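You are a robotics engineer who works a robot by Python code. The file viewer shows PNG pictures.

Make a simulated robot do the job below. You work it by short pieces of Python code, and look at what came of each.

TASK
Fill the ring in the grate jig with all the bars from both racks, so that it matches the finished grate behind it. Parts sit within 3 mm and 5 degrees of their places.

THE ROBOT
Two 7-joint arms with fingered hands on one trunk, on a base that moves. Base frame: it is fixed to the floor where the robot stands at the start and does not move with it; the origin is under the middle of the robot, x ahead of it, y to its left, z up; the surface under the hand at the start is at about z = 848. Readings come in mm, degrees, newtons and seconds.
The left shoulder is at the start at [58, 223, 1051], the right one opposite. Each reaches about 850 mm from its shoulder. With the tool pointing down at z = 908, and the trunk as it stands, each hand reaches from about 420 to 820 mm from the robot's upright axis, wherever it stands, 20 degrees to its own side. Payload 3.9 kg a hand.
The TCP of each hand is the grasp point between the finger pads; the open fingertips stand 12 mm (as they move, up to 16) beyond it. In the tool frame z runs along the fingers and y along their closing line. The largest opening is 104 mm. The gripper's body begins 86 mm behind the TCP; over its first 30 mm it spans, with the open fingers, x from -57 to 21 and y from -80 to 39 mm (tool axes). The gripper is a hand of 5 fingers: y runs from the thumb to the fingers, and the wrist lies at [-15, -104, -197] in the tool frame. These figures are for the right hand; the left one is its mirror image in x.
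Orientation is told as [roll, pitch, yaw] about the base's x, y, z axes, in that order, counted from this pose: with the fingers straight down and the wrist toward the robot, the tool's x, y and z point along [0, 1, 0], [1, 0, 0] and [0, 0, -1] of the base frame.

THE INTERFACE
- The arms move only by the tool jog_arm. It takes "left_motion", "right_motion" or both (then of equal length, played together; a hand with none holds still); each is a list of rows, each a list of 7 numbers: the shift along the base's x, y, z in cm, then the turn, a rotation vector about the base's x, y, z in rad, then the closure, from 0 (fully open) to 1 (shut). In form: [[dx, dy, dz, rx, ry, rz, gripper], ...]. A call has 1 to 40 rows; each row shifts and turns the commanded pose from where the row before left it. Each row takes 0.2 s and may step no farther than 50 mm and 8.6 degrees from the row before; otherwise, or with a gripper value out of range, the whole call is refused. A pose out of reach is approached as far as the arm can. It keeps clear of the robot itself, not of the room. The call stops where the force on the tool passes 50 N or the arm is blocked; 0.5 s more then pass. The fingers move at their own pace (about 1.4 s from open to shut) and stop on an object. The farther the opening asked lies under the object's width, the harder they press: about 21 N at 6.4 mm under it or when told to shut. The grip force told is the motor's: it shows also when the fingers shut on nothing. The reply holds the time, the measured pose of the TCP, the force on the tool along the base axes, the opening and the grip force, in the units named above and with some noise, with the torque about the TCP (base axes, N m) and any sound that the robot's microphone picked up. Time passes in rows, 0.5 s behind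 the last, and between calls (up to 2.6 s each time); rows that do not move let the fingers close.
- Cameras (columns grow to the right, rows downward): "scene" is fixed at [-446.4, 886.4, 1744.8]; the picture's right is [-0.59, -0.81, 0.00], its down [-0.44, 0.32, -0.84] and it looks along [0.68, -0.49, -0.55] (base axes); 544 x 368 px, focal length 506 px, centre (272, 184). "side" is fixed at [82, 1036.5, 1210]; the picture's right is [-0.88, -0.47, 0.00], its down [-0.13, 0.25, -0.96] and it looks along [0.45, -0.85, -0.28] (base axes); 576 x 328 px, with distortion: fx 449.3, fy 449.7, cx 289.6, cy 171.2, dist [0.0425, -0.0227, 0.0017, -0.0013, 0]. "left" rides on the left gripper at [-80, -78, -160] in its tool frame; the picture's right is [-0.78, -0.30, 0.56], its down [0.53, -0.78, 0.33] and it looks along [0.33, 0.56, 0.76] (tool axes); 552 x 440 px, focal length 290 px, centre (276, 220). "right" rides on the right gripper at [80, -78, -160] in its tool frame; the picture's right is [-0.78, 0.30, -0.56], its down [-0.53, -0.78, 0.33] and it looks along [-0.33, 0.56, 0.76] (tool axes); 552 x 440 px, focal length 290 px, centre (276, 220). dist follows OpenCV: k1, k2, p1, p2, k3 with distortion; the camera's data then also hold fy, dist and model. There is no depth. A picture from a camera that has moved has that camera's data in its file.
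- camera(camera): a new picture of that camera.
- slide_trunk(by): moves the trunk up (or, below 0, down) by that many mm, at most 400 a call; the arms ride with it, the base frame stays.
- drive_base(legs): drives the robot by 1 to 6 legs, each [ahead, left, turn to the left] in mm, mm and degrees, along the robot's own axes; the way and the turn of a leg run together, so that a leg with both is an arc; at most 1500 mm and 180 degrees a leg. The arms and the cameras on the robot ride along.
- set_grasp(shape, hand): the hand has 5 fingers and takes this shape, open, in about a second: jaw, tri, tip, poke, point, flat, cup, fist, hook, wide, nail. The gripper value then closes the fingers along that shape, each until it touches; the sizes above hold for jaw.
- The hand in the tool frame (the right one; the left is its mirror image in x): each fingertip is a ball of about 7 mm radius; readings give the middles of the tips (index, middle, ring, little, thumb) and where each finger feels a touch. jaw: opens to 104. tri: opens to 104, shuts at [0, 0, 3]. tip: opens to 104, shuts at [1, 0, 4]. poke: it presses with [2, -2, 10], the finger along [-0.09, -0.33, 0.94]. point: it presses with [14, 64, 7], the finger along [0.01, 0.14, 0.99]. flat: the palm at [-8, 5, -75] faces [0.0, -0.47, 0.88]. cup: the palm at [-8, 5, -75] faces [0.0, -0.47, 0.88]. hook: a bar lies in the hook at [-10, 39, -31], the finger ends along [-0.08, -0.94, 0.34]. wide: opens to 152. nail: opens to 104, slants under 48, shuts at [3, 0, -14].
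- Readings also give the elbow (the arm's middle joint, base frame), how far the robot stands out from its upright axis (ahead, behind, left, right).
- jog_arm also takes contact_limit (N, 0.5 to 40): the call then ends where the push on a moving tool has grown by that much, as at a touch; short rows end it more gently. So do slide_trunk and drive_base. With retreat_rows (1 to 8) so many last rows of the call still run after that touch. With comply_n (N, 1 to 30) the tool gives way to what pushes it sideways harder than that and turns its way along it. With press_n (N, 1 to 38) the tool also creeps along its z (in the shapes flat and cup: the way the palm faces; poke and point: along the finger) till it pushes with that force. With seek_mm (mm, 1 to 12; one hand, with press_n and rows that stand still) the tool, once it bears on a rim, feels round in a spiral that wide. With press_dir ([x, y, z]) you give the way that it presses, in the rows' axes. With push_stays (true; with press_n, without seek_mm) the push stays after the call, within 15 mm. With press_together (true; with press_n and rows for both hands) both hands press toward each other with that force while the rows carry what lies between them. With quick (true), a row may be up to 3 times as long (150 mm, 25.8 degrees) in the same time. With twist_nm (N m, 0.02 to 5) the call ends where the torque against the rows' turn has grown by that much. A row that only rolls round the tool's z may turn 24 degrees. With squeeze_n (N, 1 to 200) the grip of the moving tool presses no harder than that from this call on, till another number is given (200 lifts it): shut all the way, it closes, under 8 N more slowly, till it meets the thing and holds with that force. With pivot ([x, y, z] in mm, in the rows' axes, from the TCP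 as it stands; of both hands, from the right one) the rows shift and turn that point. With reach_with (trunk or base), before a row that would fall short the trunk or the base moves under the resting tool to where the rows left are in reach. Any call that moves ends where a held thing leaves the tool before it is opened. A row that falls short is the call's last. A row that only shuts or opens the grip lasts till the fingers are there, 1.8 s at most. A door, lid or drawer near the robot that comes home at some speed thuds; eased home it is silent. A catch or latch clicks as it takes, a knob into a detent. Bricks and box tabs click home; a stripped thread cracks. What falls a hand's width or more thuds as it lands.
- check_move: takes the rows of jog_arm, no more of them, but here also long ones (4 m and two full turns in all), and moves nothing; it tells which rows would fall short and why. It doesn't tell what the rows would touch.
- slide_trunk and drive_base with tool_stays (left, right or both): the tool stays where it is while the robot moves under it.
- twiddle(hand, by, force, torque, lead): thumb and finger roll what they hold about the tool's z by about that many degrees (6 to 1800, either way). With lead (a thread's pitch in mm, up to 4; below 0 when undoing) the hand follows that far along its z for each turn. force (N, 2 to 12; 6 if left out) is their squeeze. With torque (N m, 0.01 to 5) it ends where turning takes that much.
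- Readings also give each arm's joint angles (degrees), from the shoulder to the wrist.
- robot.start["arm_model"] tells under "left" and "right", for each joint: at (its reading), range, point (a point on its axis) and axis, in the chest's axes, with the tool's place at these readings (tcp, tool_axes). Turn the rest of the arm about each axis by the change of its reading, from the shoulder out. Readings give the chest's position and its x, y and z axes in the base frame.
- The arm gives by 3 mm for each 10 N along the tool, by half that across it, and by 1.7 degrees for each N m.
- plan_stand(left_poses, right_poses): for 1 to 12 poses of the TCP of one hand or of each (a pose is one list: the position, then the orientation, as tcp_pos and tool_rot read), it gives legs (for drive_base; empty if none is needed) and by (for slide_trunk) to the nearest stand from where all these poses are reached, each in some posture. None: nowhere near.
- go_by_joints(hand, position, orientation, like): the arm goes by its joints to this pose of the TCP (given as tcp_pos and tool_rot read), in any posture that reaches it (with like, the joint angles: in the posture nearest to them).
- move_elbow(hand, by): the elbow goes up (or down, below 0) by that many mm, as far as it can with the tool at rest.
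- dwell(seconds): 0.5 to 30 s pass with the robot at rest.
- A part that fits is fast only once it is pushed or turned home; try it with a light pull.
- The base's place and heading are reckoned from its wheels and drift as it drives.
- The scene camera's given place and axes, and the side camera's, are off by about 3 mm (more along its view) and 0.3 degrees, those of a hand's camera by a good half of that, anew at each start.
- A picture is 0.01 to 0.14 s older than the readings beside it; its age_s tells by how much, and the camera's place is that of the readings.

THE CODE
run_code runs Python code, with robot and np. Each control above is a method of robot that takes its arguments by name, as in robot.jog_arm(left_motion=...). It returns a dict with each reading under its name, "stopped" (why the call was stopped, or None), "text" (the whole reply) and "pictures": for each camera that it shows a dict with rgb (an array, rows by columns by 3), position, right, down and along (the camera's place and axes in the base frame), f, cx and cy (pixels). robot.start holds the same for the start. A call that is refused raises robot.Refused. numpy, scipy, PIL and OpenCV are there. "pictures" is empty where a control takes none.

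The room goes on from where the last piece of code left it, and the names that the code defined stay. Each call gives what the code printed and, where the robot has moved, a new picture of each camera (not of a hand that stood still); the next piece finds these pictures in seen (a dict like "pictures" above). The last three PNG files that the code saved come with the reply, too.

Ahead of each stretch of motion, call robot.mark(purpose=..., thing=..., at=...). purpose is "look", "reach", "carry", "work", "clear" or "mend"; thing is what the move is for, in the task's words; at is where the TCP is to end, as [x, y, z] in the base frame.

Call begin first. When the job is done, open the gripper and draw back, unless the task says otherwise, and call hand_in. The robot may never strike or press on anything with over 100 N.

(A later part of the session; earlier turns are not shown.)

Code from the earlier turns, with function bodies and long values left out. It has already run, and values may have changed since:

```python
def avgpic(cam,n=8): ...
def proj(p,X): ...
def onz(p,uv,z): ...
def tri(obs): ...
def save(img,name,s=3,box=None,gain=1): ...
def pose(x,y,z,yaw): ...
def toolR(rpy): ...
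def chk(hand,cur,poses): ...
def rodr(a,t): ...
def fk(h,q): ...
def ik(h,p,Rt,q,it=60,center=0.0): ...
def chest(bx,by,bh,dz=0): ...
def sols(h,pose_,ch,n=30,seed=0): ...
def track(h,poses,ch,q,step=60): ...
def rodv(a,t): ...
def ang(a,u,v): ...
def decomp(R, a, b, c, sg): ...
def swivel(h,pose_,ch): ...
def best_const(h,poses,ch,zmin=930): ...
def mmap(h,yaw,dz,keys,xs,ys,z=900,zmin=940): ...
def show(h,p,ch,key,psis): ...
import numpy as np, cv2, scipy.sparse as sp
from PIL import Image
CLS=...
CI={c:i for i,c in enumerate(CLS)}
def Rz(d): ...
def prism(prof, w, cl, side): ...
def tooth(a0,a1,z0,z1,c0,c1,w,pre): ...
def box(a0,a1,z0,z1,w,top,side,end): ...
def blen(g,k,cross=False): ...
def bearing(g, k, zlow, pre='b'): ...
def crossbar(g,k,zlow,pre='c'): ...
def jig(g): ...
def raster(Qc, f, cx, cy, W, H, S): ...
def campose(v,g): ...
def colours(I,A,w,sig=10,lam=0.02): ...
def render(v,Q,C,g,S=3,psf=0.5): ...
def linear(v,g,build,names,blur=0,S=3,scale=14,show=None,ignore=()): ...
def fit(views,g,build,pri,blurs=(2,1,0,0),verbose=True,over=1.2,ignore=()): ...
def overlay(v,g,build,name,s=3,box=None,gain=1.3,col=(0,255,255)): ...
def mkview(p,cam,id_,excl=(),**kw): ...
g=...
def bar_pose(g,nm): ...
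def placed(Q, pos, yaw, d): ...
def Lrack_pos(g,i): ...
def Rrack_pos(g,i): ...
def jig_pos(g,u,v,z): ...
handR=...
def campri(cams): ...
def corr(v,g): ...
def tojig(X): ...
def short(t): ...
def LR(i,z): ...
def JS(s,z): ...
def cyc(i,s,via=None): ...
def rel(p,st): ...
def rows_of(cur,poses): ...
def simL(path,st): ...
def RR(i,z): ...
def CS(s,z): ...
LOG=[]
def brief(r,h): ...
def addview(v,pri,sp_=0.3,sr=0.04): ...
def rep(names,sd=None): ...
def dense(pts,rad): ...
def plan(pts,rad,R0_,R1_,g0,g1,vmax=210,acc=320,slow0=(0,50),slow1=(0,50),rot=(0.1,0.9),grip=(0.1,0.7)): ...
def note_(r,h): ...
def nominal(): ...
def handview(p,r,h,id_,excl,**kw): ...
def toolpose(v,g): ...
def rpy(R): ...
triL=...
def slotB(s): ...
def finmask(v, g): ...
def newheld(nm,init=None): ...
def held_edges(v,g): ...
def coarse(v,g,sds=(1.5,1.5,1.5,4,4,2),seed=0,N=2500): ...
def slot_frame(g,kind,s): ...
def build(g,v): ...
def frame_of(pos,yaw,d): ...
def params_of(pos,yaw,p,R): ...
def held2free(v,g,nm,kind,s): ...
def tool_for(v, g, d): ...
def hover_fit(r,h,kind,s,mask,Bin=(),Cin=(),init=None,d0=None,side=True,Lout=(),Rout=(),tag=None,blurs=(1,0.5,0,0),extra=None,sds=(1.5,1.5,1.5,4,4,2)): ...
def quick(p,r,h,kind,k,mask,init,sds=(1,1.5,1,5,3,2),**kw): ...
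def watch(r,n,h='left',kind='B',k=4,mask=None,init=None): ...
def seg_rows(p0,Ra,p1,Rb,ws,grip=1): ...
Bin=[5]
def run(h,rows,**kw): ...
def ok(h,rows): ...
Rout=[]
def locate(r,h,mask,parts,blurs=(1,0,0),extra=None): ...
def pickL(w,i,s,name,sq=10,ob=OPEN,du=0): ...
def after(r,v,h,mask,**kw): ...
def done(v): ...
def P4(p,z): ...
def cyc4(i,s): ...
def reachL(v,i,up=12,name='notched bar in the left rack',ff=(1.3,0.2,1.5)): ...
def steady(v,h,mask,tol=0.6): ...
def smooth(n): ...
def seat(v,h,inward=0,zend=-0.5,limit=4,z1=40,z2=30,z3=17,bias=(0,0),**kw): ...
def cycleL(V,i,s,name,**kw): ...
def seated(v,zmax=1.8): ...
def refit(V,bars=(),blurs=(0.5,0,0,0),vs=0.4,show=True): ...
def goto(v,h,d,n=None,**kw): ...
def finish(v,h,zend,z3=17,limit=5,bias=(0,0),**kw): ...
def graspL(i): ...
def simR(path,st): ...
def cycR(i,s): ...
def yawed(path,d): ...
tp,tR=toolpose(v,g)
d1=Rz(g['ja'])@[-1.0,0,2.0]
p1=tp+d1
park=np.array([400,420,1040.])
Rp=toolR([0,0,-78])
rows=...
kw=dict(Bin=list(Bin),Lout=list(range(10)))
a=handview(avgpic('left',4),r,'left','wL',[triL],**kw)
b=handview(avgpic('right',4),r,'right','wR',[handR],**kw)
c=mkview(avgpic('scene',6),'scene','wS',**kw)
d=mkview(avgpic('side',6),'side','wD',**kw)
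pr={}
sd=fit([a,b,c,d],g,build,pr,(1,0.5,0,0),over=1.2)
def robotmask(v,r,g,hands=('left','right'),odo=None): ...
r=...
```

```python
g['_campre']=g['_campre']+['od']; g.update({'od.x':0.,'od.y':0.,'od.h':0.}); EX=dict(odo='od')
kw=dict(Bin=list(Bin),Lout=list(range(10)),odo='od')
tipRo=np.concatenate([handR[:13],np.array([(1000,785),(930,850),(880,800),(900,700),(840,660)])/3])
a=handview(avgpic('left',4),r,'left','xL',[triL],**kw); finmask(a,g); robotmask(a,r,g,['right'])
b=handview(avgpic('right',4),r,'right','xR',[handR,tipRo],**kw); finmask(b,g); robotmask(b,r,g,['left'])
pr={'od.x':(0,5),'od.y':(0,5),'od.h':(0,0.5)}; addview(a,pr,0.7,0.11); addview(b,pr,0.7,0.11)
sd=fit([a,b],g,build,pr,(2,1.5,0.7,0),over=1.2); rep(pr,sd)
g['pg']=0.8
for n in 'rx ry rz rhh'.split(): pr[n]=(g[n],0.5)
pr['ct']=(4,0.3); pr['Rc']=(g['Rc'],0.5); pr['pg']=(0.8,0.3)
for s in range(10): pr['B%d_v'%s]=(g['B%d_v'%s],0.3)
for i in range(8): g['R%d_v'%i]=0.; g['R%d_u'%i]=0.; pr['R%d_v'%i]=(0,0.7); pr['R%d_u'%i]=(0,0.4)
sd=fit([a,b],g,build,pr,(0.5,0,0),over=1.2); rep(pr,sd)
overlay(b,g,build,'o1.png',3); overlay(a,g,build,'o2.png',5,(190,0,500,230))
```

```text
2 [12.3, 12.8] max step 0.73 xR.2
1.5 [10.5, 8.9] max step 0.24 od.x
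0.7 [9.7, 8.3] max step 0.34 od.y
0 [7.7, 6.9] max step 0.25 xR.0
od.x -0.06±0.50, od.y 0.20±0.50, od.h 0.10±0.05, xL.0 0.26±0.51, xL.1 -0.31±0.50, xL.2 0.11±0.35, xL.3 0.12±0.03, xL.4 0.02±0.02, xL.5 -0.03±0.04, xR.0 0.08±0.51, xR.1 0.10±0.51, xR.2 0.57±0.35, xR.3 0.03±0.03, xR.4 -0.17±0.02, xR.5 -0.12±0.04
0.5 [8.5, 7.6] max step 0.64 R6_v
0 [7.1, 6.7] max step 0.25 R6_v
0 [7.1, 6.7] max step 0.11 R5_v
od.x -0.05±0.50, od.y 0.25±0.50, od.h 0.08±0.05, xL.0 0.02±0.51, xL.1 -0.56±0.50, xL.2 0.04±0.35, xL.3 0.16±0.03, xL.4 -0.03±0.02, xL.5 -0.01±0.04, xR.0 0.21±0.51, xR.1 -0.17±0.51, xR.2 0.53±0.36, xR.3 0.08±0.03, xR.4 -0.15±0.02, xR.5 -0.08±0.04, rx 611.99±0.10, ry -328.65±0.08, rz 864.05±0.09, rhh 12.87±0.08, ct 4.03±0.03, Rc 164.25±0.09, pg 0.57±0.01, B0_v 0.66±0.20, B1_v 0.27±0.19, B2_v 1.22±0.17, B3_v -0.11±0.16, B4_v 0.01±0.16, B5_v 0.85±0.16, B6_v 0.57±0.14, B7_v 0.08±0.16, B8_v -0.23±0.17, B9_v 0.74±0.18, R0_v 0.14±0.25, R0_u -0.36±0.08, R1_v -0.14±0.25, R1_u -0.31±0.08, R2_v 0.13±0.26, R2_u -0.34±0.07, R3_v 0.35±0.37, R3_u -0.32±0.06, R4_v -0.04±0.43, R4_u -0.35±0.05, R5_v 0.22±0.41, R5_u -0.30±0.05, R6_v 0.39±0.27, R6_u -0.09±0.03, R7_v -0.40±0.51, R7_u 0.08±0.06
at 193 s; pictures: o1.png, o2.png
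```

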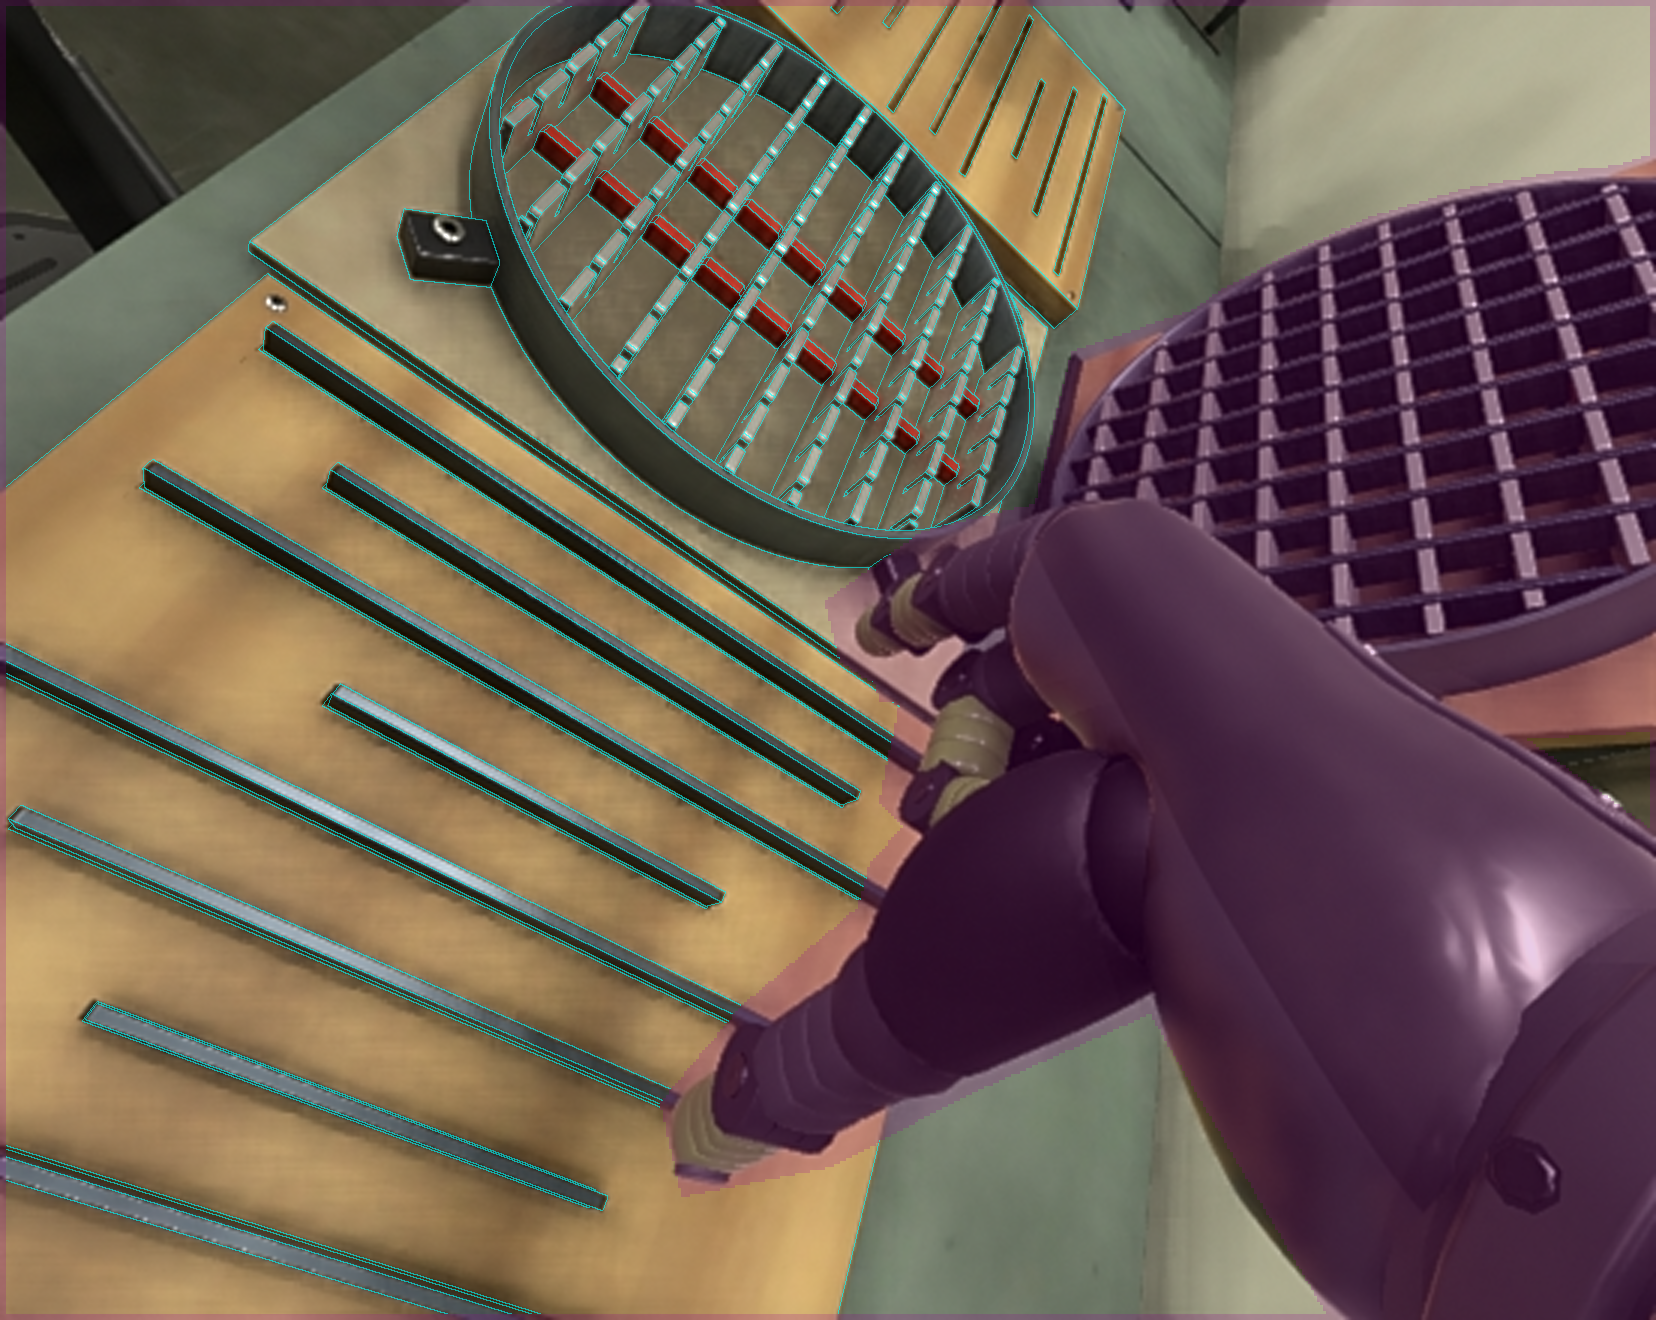

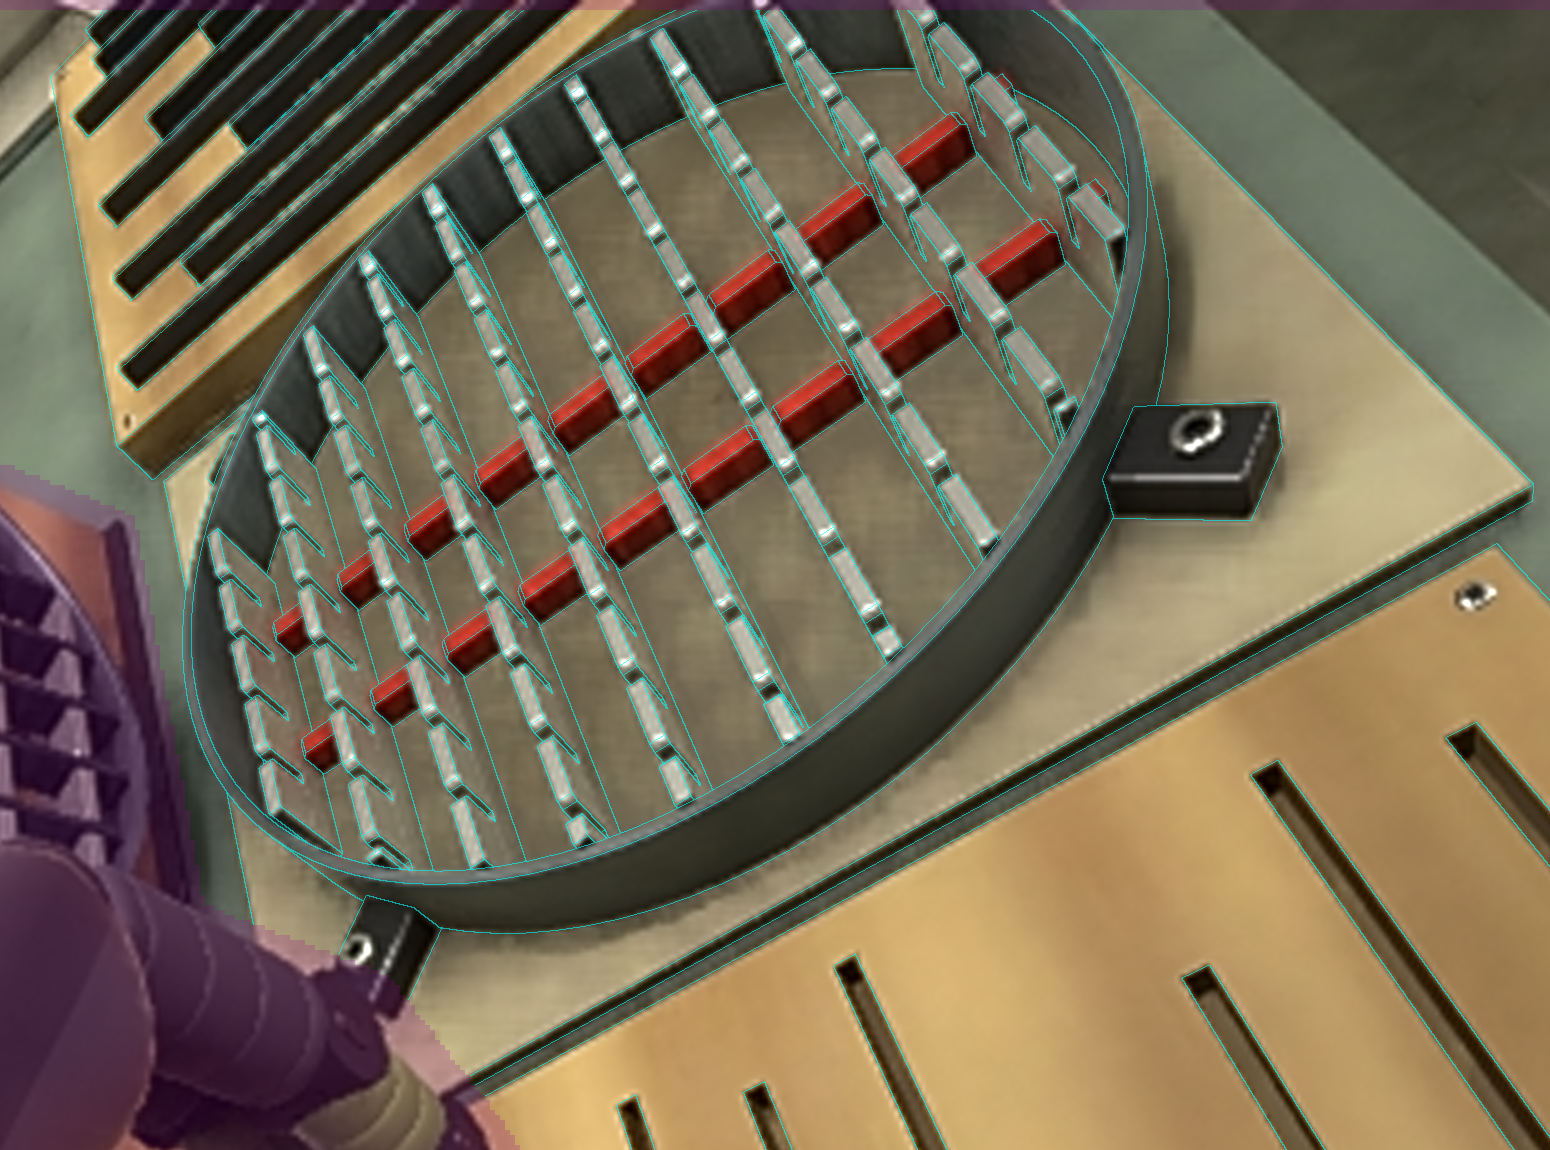

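```python
for i in range(10): g['R%d_v'%i]=0.; g['R%d_u'%i]=0.
g['ry']+=0.25; g.update({'od.x':0.,'od.y':0.})
tp,tR=toolpose(b,g); RGR=toolR([0,0,g['ra']+90]); OPR=0.87; GX=0.5; GZ=-0.5
def graspR(i): return Rrack_pos(g,i)+[0,0,GZ]-RGR@np.array([GX,0,0])
tg=graspR(6)+[0,0,15]
rows=plan([tp,tg+[2,-8+16,45],tg],[70],tR,RGR,0,OPR,vmax=130,grip=(0,0.35),slow1=(10,50))
print(len(rows)); robot.mark(purpose='reach',thing='short dark bar in the right rack',at=graspR(6).tolist())
if ok('right',rows):
    r=run('right',rows); print(tg); save(avgpic('right',3)['rgb'],'z1.png',3,gain=1.4); save(avgpic('side',5)['rgb'],'z2.png',12,(320,90,420,170),gain=2)
```

```text
9
right t=196.2 stop=None pos=[615.7, -379.3, 891.1] rot=[0.1, 0.1, 96.0] F=[0.3, 0.1, -0.7] T=[0.05, 0.0, 0.02] gap=14.9 grip=0.0 q=[86, 64, -92, 74, -53, 80, 88] tips [[0.6, 13.3, 3.4], [-8.8, -3.4, -47.1], [-0.5, -14.8, 3.0]]
[ 618.00319059 -379.0505218   891.4180418 ]
at 196 s; pictures: scene, right, side, z1.png, z2.png
```

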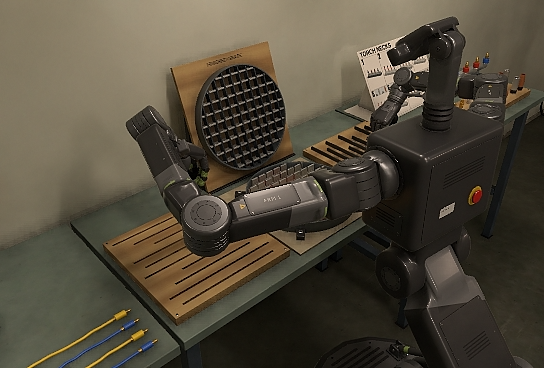

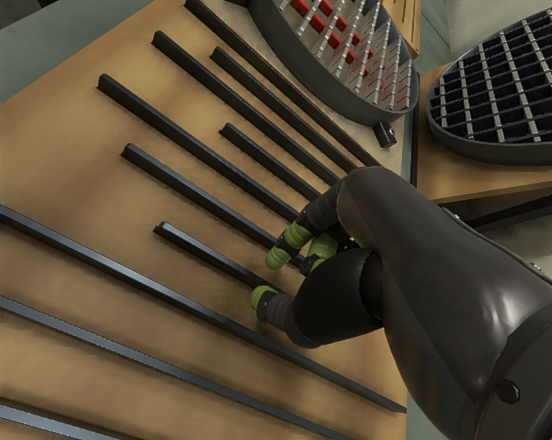

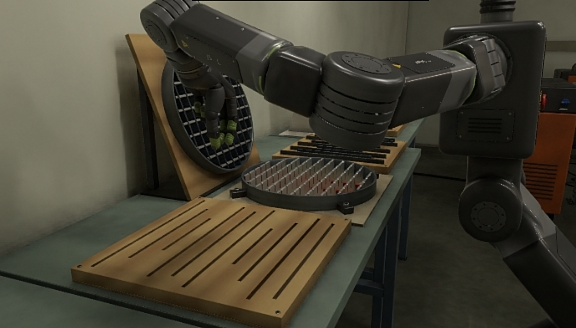

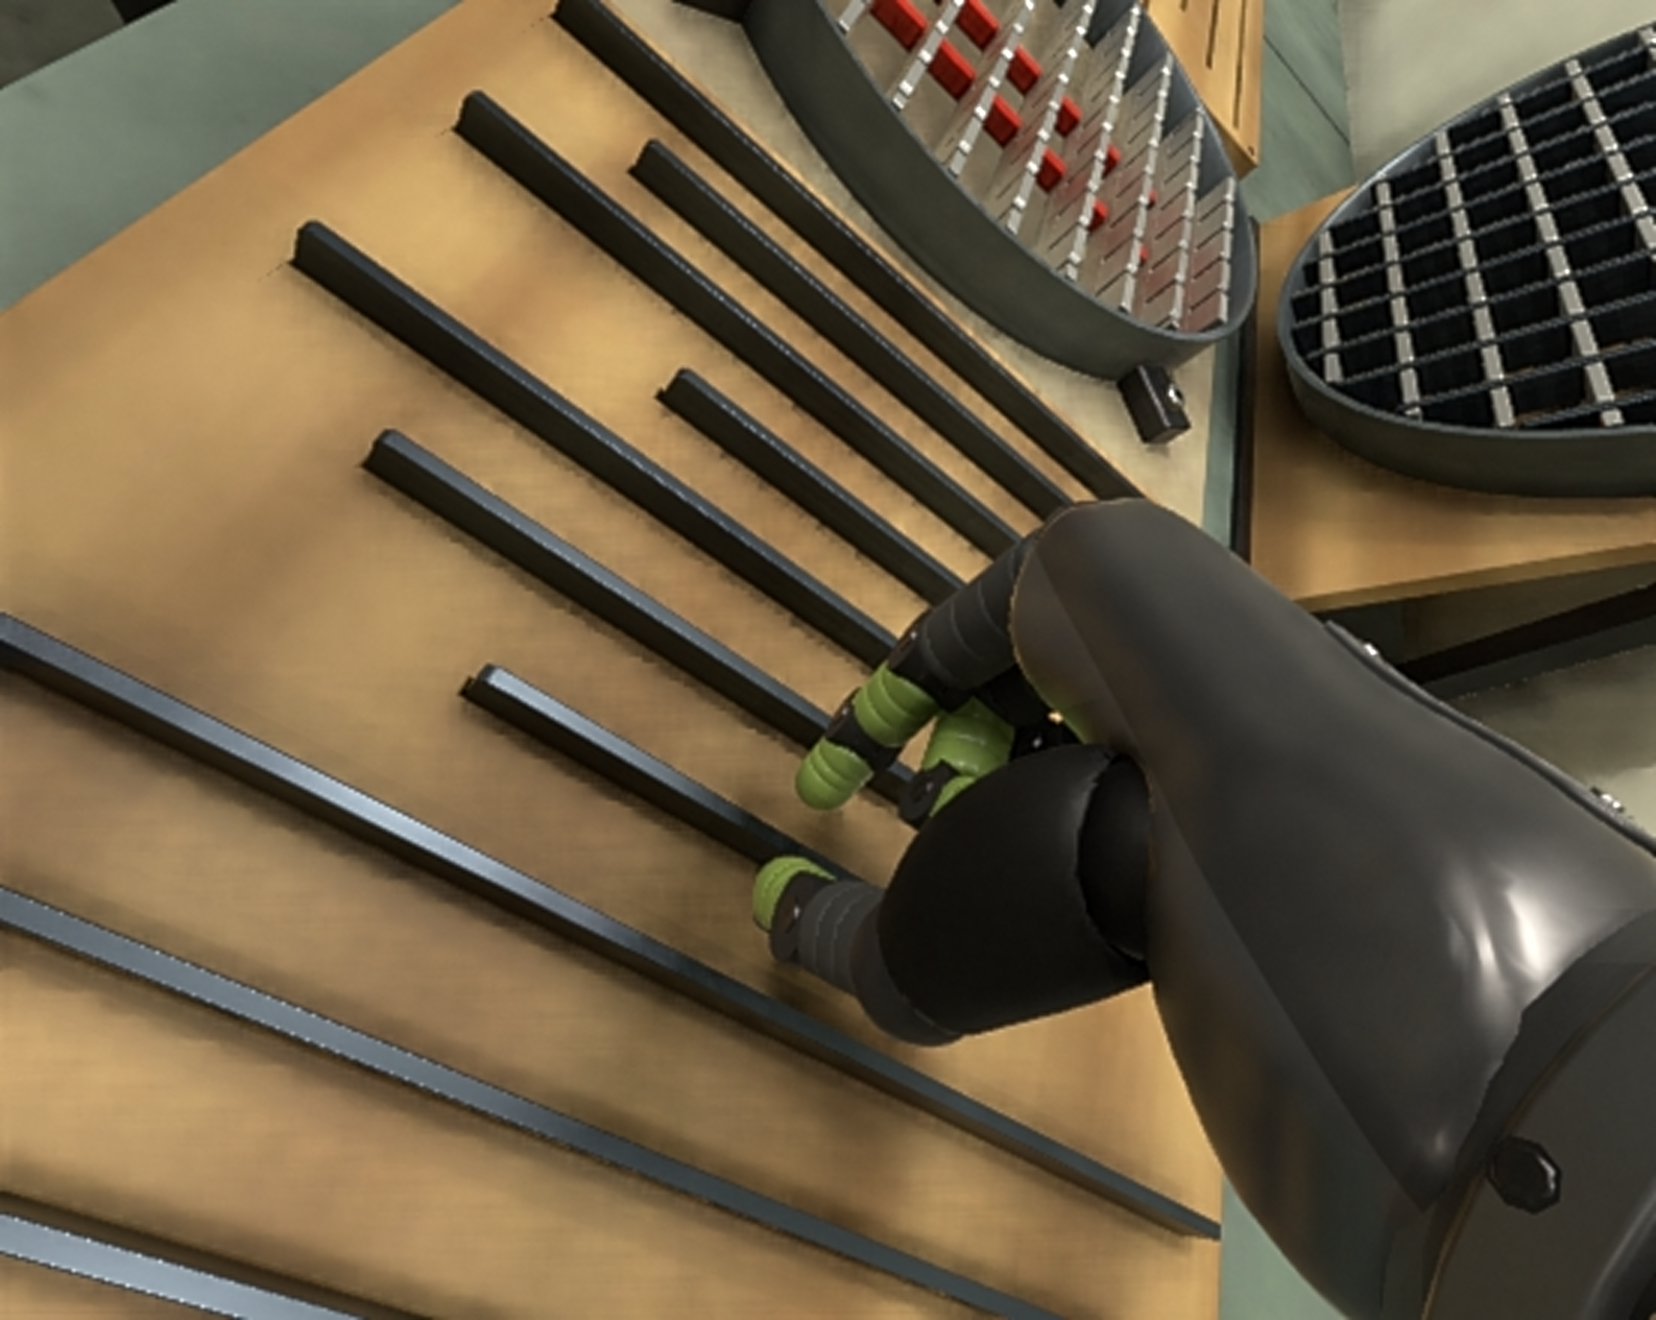

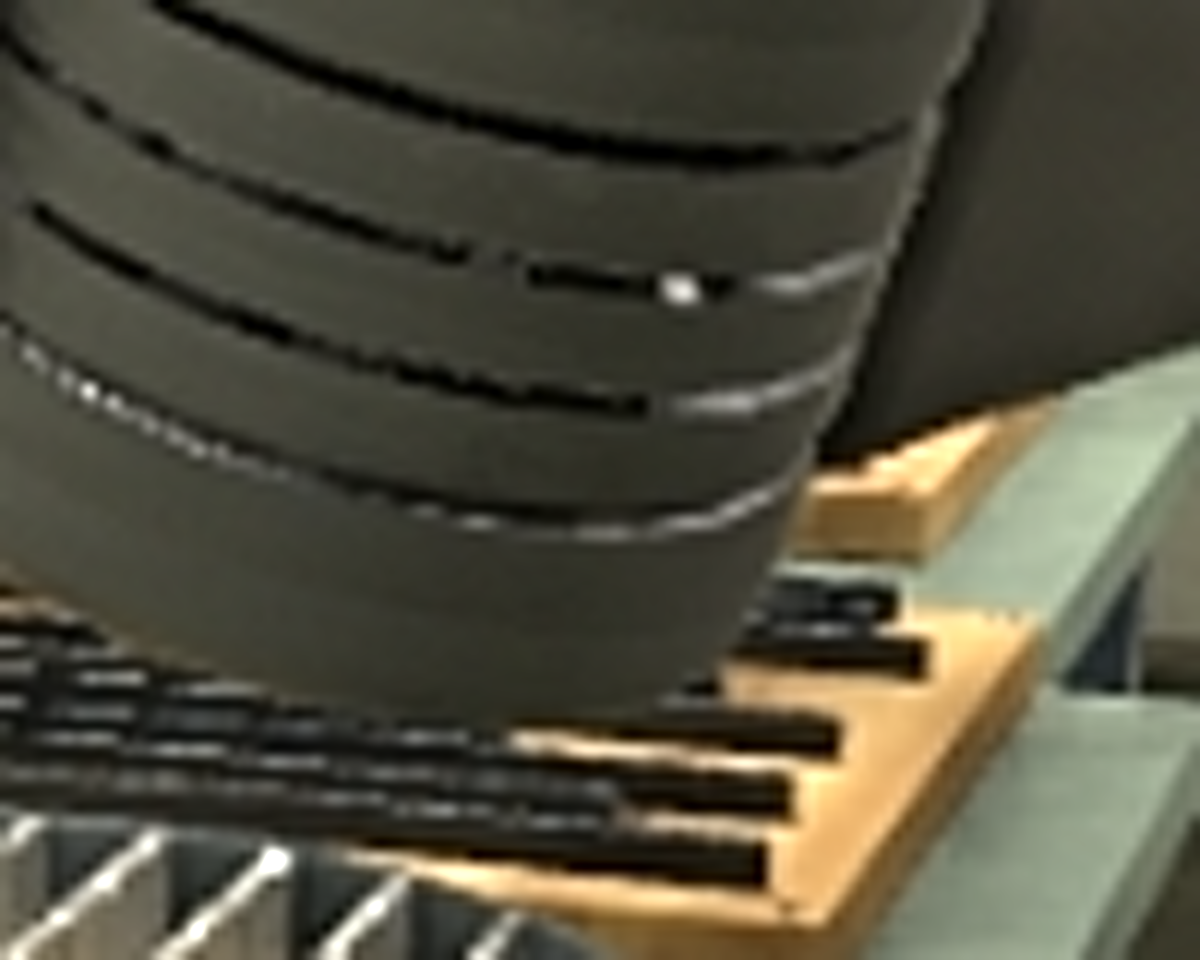

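```python
tipR=np.array([(1656,830),(1340,605),(1130,485),(1040,500),(960,580),(880,635),(815,720),(780,780),(800,830),(745,855),(740,930),(790,985),(850,1025),(930,1065),(1140,1010),(1290,1320),(1656,1320)])/3
w=locate(r,'right',tipR,'JR',blurs=(1.5,0.7,0,0)); tp,tR=toolpose(w,g); print('tool',np.round(tp,2),np.round(rpy(tR),2),'err',np.round(tp-tg,2))
c=corr(w,g); im=np.clip(cv2.resize(w['I'],None,fx=12,fy=12,interpolation=cv2.INTER_CUBIC)*1.6,0,255).astype(np.uint8)
for k in (0,4):
    X=tp+tR@w['tips'][k]; uv=proj(c,X)*12; cv2.circle(im,(int(uv[0]),int(uv[1])),int(7*290.1*12/((X-c['position'])@c['along'])),(255,0,255),1)
Image.fromarray(im[2500:3900,1750:3800]).resize((1435,980)).save('o2.png'); overlay(w,g,build,'o1.png',3)
```

```text
1.5 [12.8] max step 1.43 v75.0
0.7 [8.2] max step 0.16 v75.1
0 [6.1] max step 0.23 v75.0
0 [6.0] max step 0.08 v75.2
tool [ 617.08 -378.94  891.18] [-2.000e-02 -1.000e-02  9.594e+01] err [-0.92  0.11 -0.24]
at 196 s; pictures: o2.png, o1.png
```

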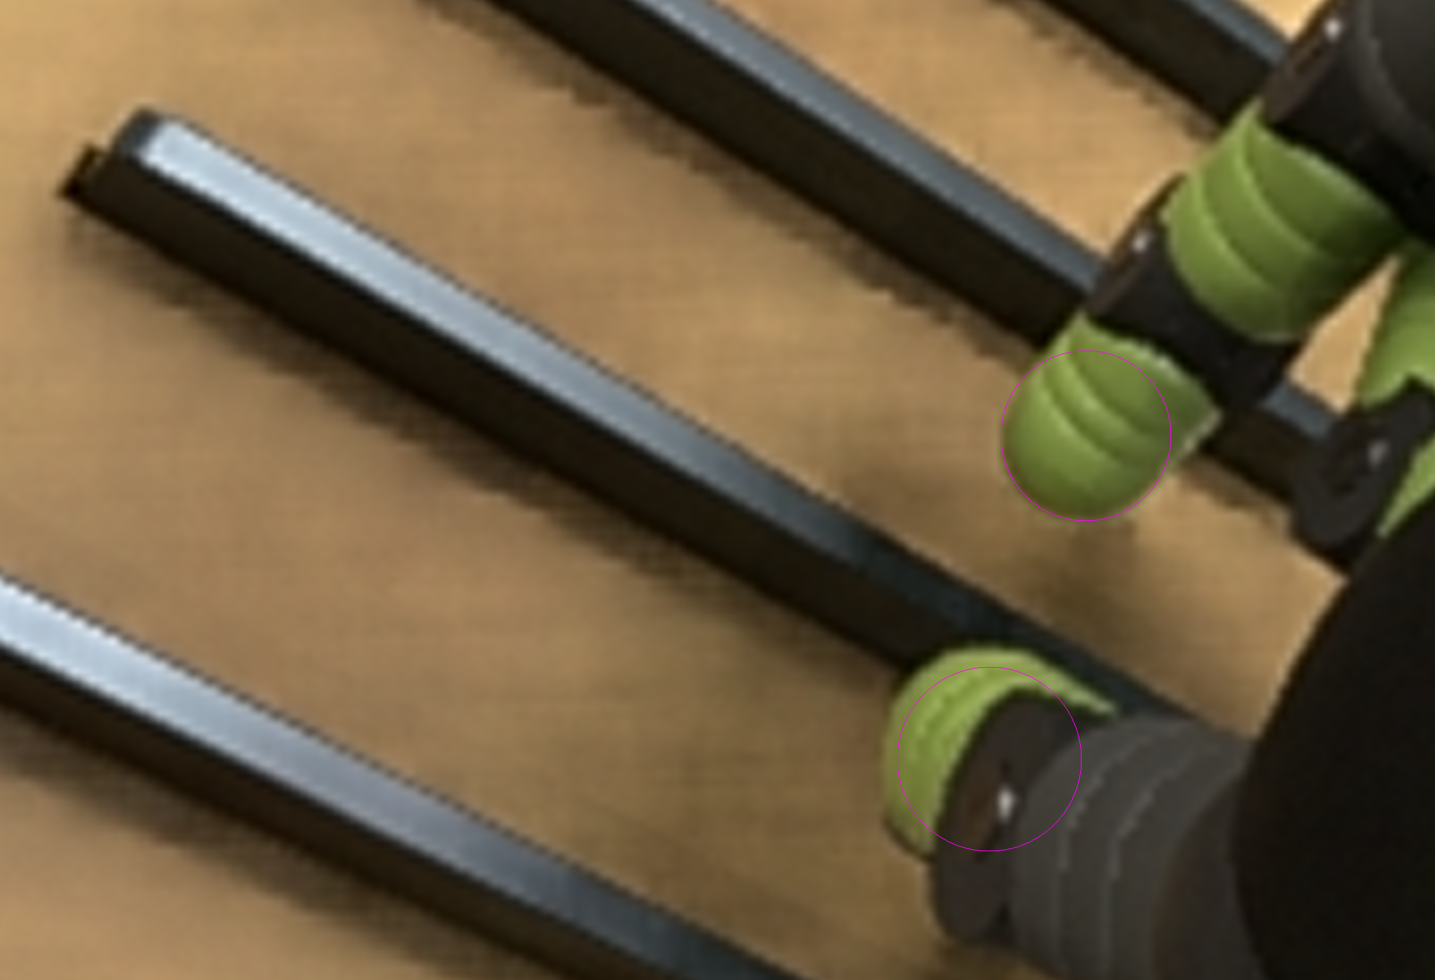

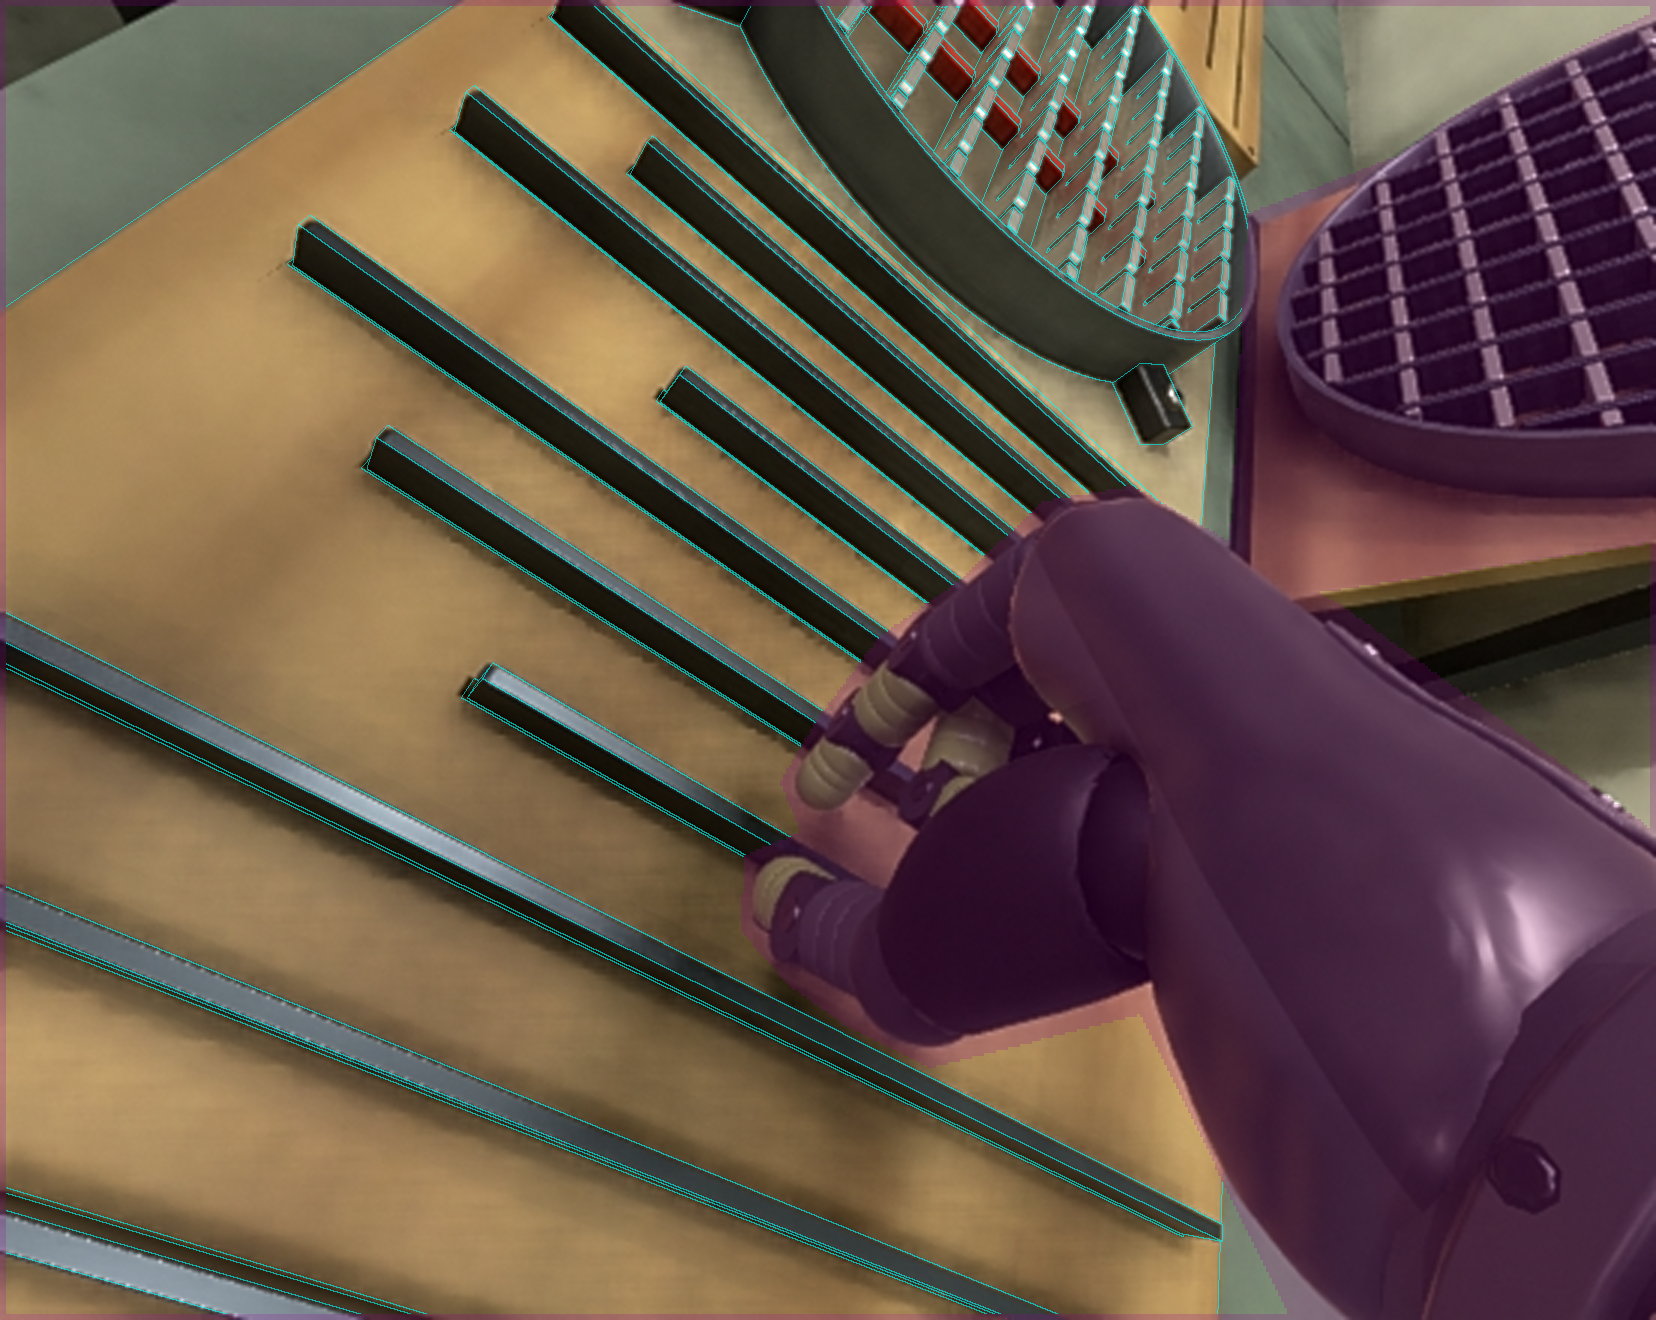

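```python
if 'c_ch' not in CI: CLS.append('c_ch'); CI['c_ch']=len(CLS)-1
g['cch']=1.5; g['ch']=20.
def crossbar(g,k,zlow,pre='c'):
    L=blen(g,k,True); q,c=tooth(-L/2,L/2,zlow,0,g['cch'],g['cch'],g['ct'],pre); return np.array(q),np.array(c)
def pickR(w,i,s,name,sq=8,dv=0,hz=28):
    tp,tR=toolpose(w,g); tg=graspR(i)
    robot.mark(purpose='reach',thing=name,at=tg.tolist())
    r=run('right',seg_rows(tp,tR,tg,RGR,(0.35,0.45,0.2),OPR)+[[0,0,0,0,0,0,OPR],[0,0,0,0,0,0,1]],squeeze_n=sq); print(r.get('right_touch'))
    if r['stopped']: return r
    end=jig_pos(g,0,(4.5-s)*32+dv,g['bh']-g['nd']+g['ch']+GZ)-RGR@np.array([GX,0,0]); hv=end+[0,0,hz]; top_=hv[2]+12
    rows=plan([tg,np.r_[tg[:2],top_],np.r_[hv[:2],top_],hv],[(30,50),(50,12)],RGR,RGR,1,1,vmax=190,acc=260,slow0=(11,40))
    if not ok('right',rows): return r
    robot.mark(purpose='carry',thing=name,at=end.tolist())
    r=run('right',rows); Rout.append(i); print('hover aim',np.round(hv,1),r.get('right_touch')); return r
r=pickR(w,6,9,'short dark bar')
save(avgpic('right',3)['rgb'],'z1.png',3,gain=1.4); save(avgpic('left',3)['rgb'],'z2.png',6,(200,0,450,200),gain=1.6)
```

```text
right t=198.5 stop=None pos=[617.3, -380.6, 875.7] rot=[0.0, -0.1, 96.5] F=[0.5, 0.4, 0.1] T=[-0.01, -0.01, -0.01] gap=2.3 grip=8.4 q=[84, 63, -92, 73, -53, 79, 86] tips [[2.0, 7.0, 4.6], [-9.4, -3.0, -51.3], [1.0, -7.4, 2.0]]
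[[2.1, 2.9, 5.3], None, None, None, [0.0, -1.4, 1.5]]
right t=202.4 stop=None pos=[571.8, -88.6, 912.4] rot=[0.0, -0.1, 96.5] F=[0.2, 0.0, -0.6] T=[0.0, 0.02, 0.01] gap=0.5 grip=8.1 q=[91, 44, -97, 104, -67, 54, 134] tips [[2.0, 7.0, 4.6], [-8.1, -1.4, -57.8], [1.6, -6.9, 2.8]]
hover aim [571.4 -90.4 911.2] [[2.8, 1.4, 3.9], None, None, None, [0.6, -2.8, 3.2]]
at 202 s; pictures: scene, right, side, z1.png, z2.png
```

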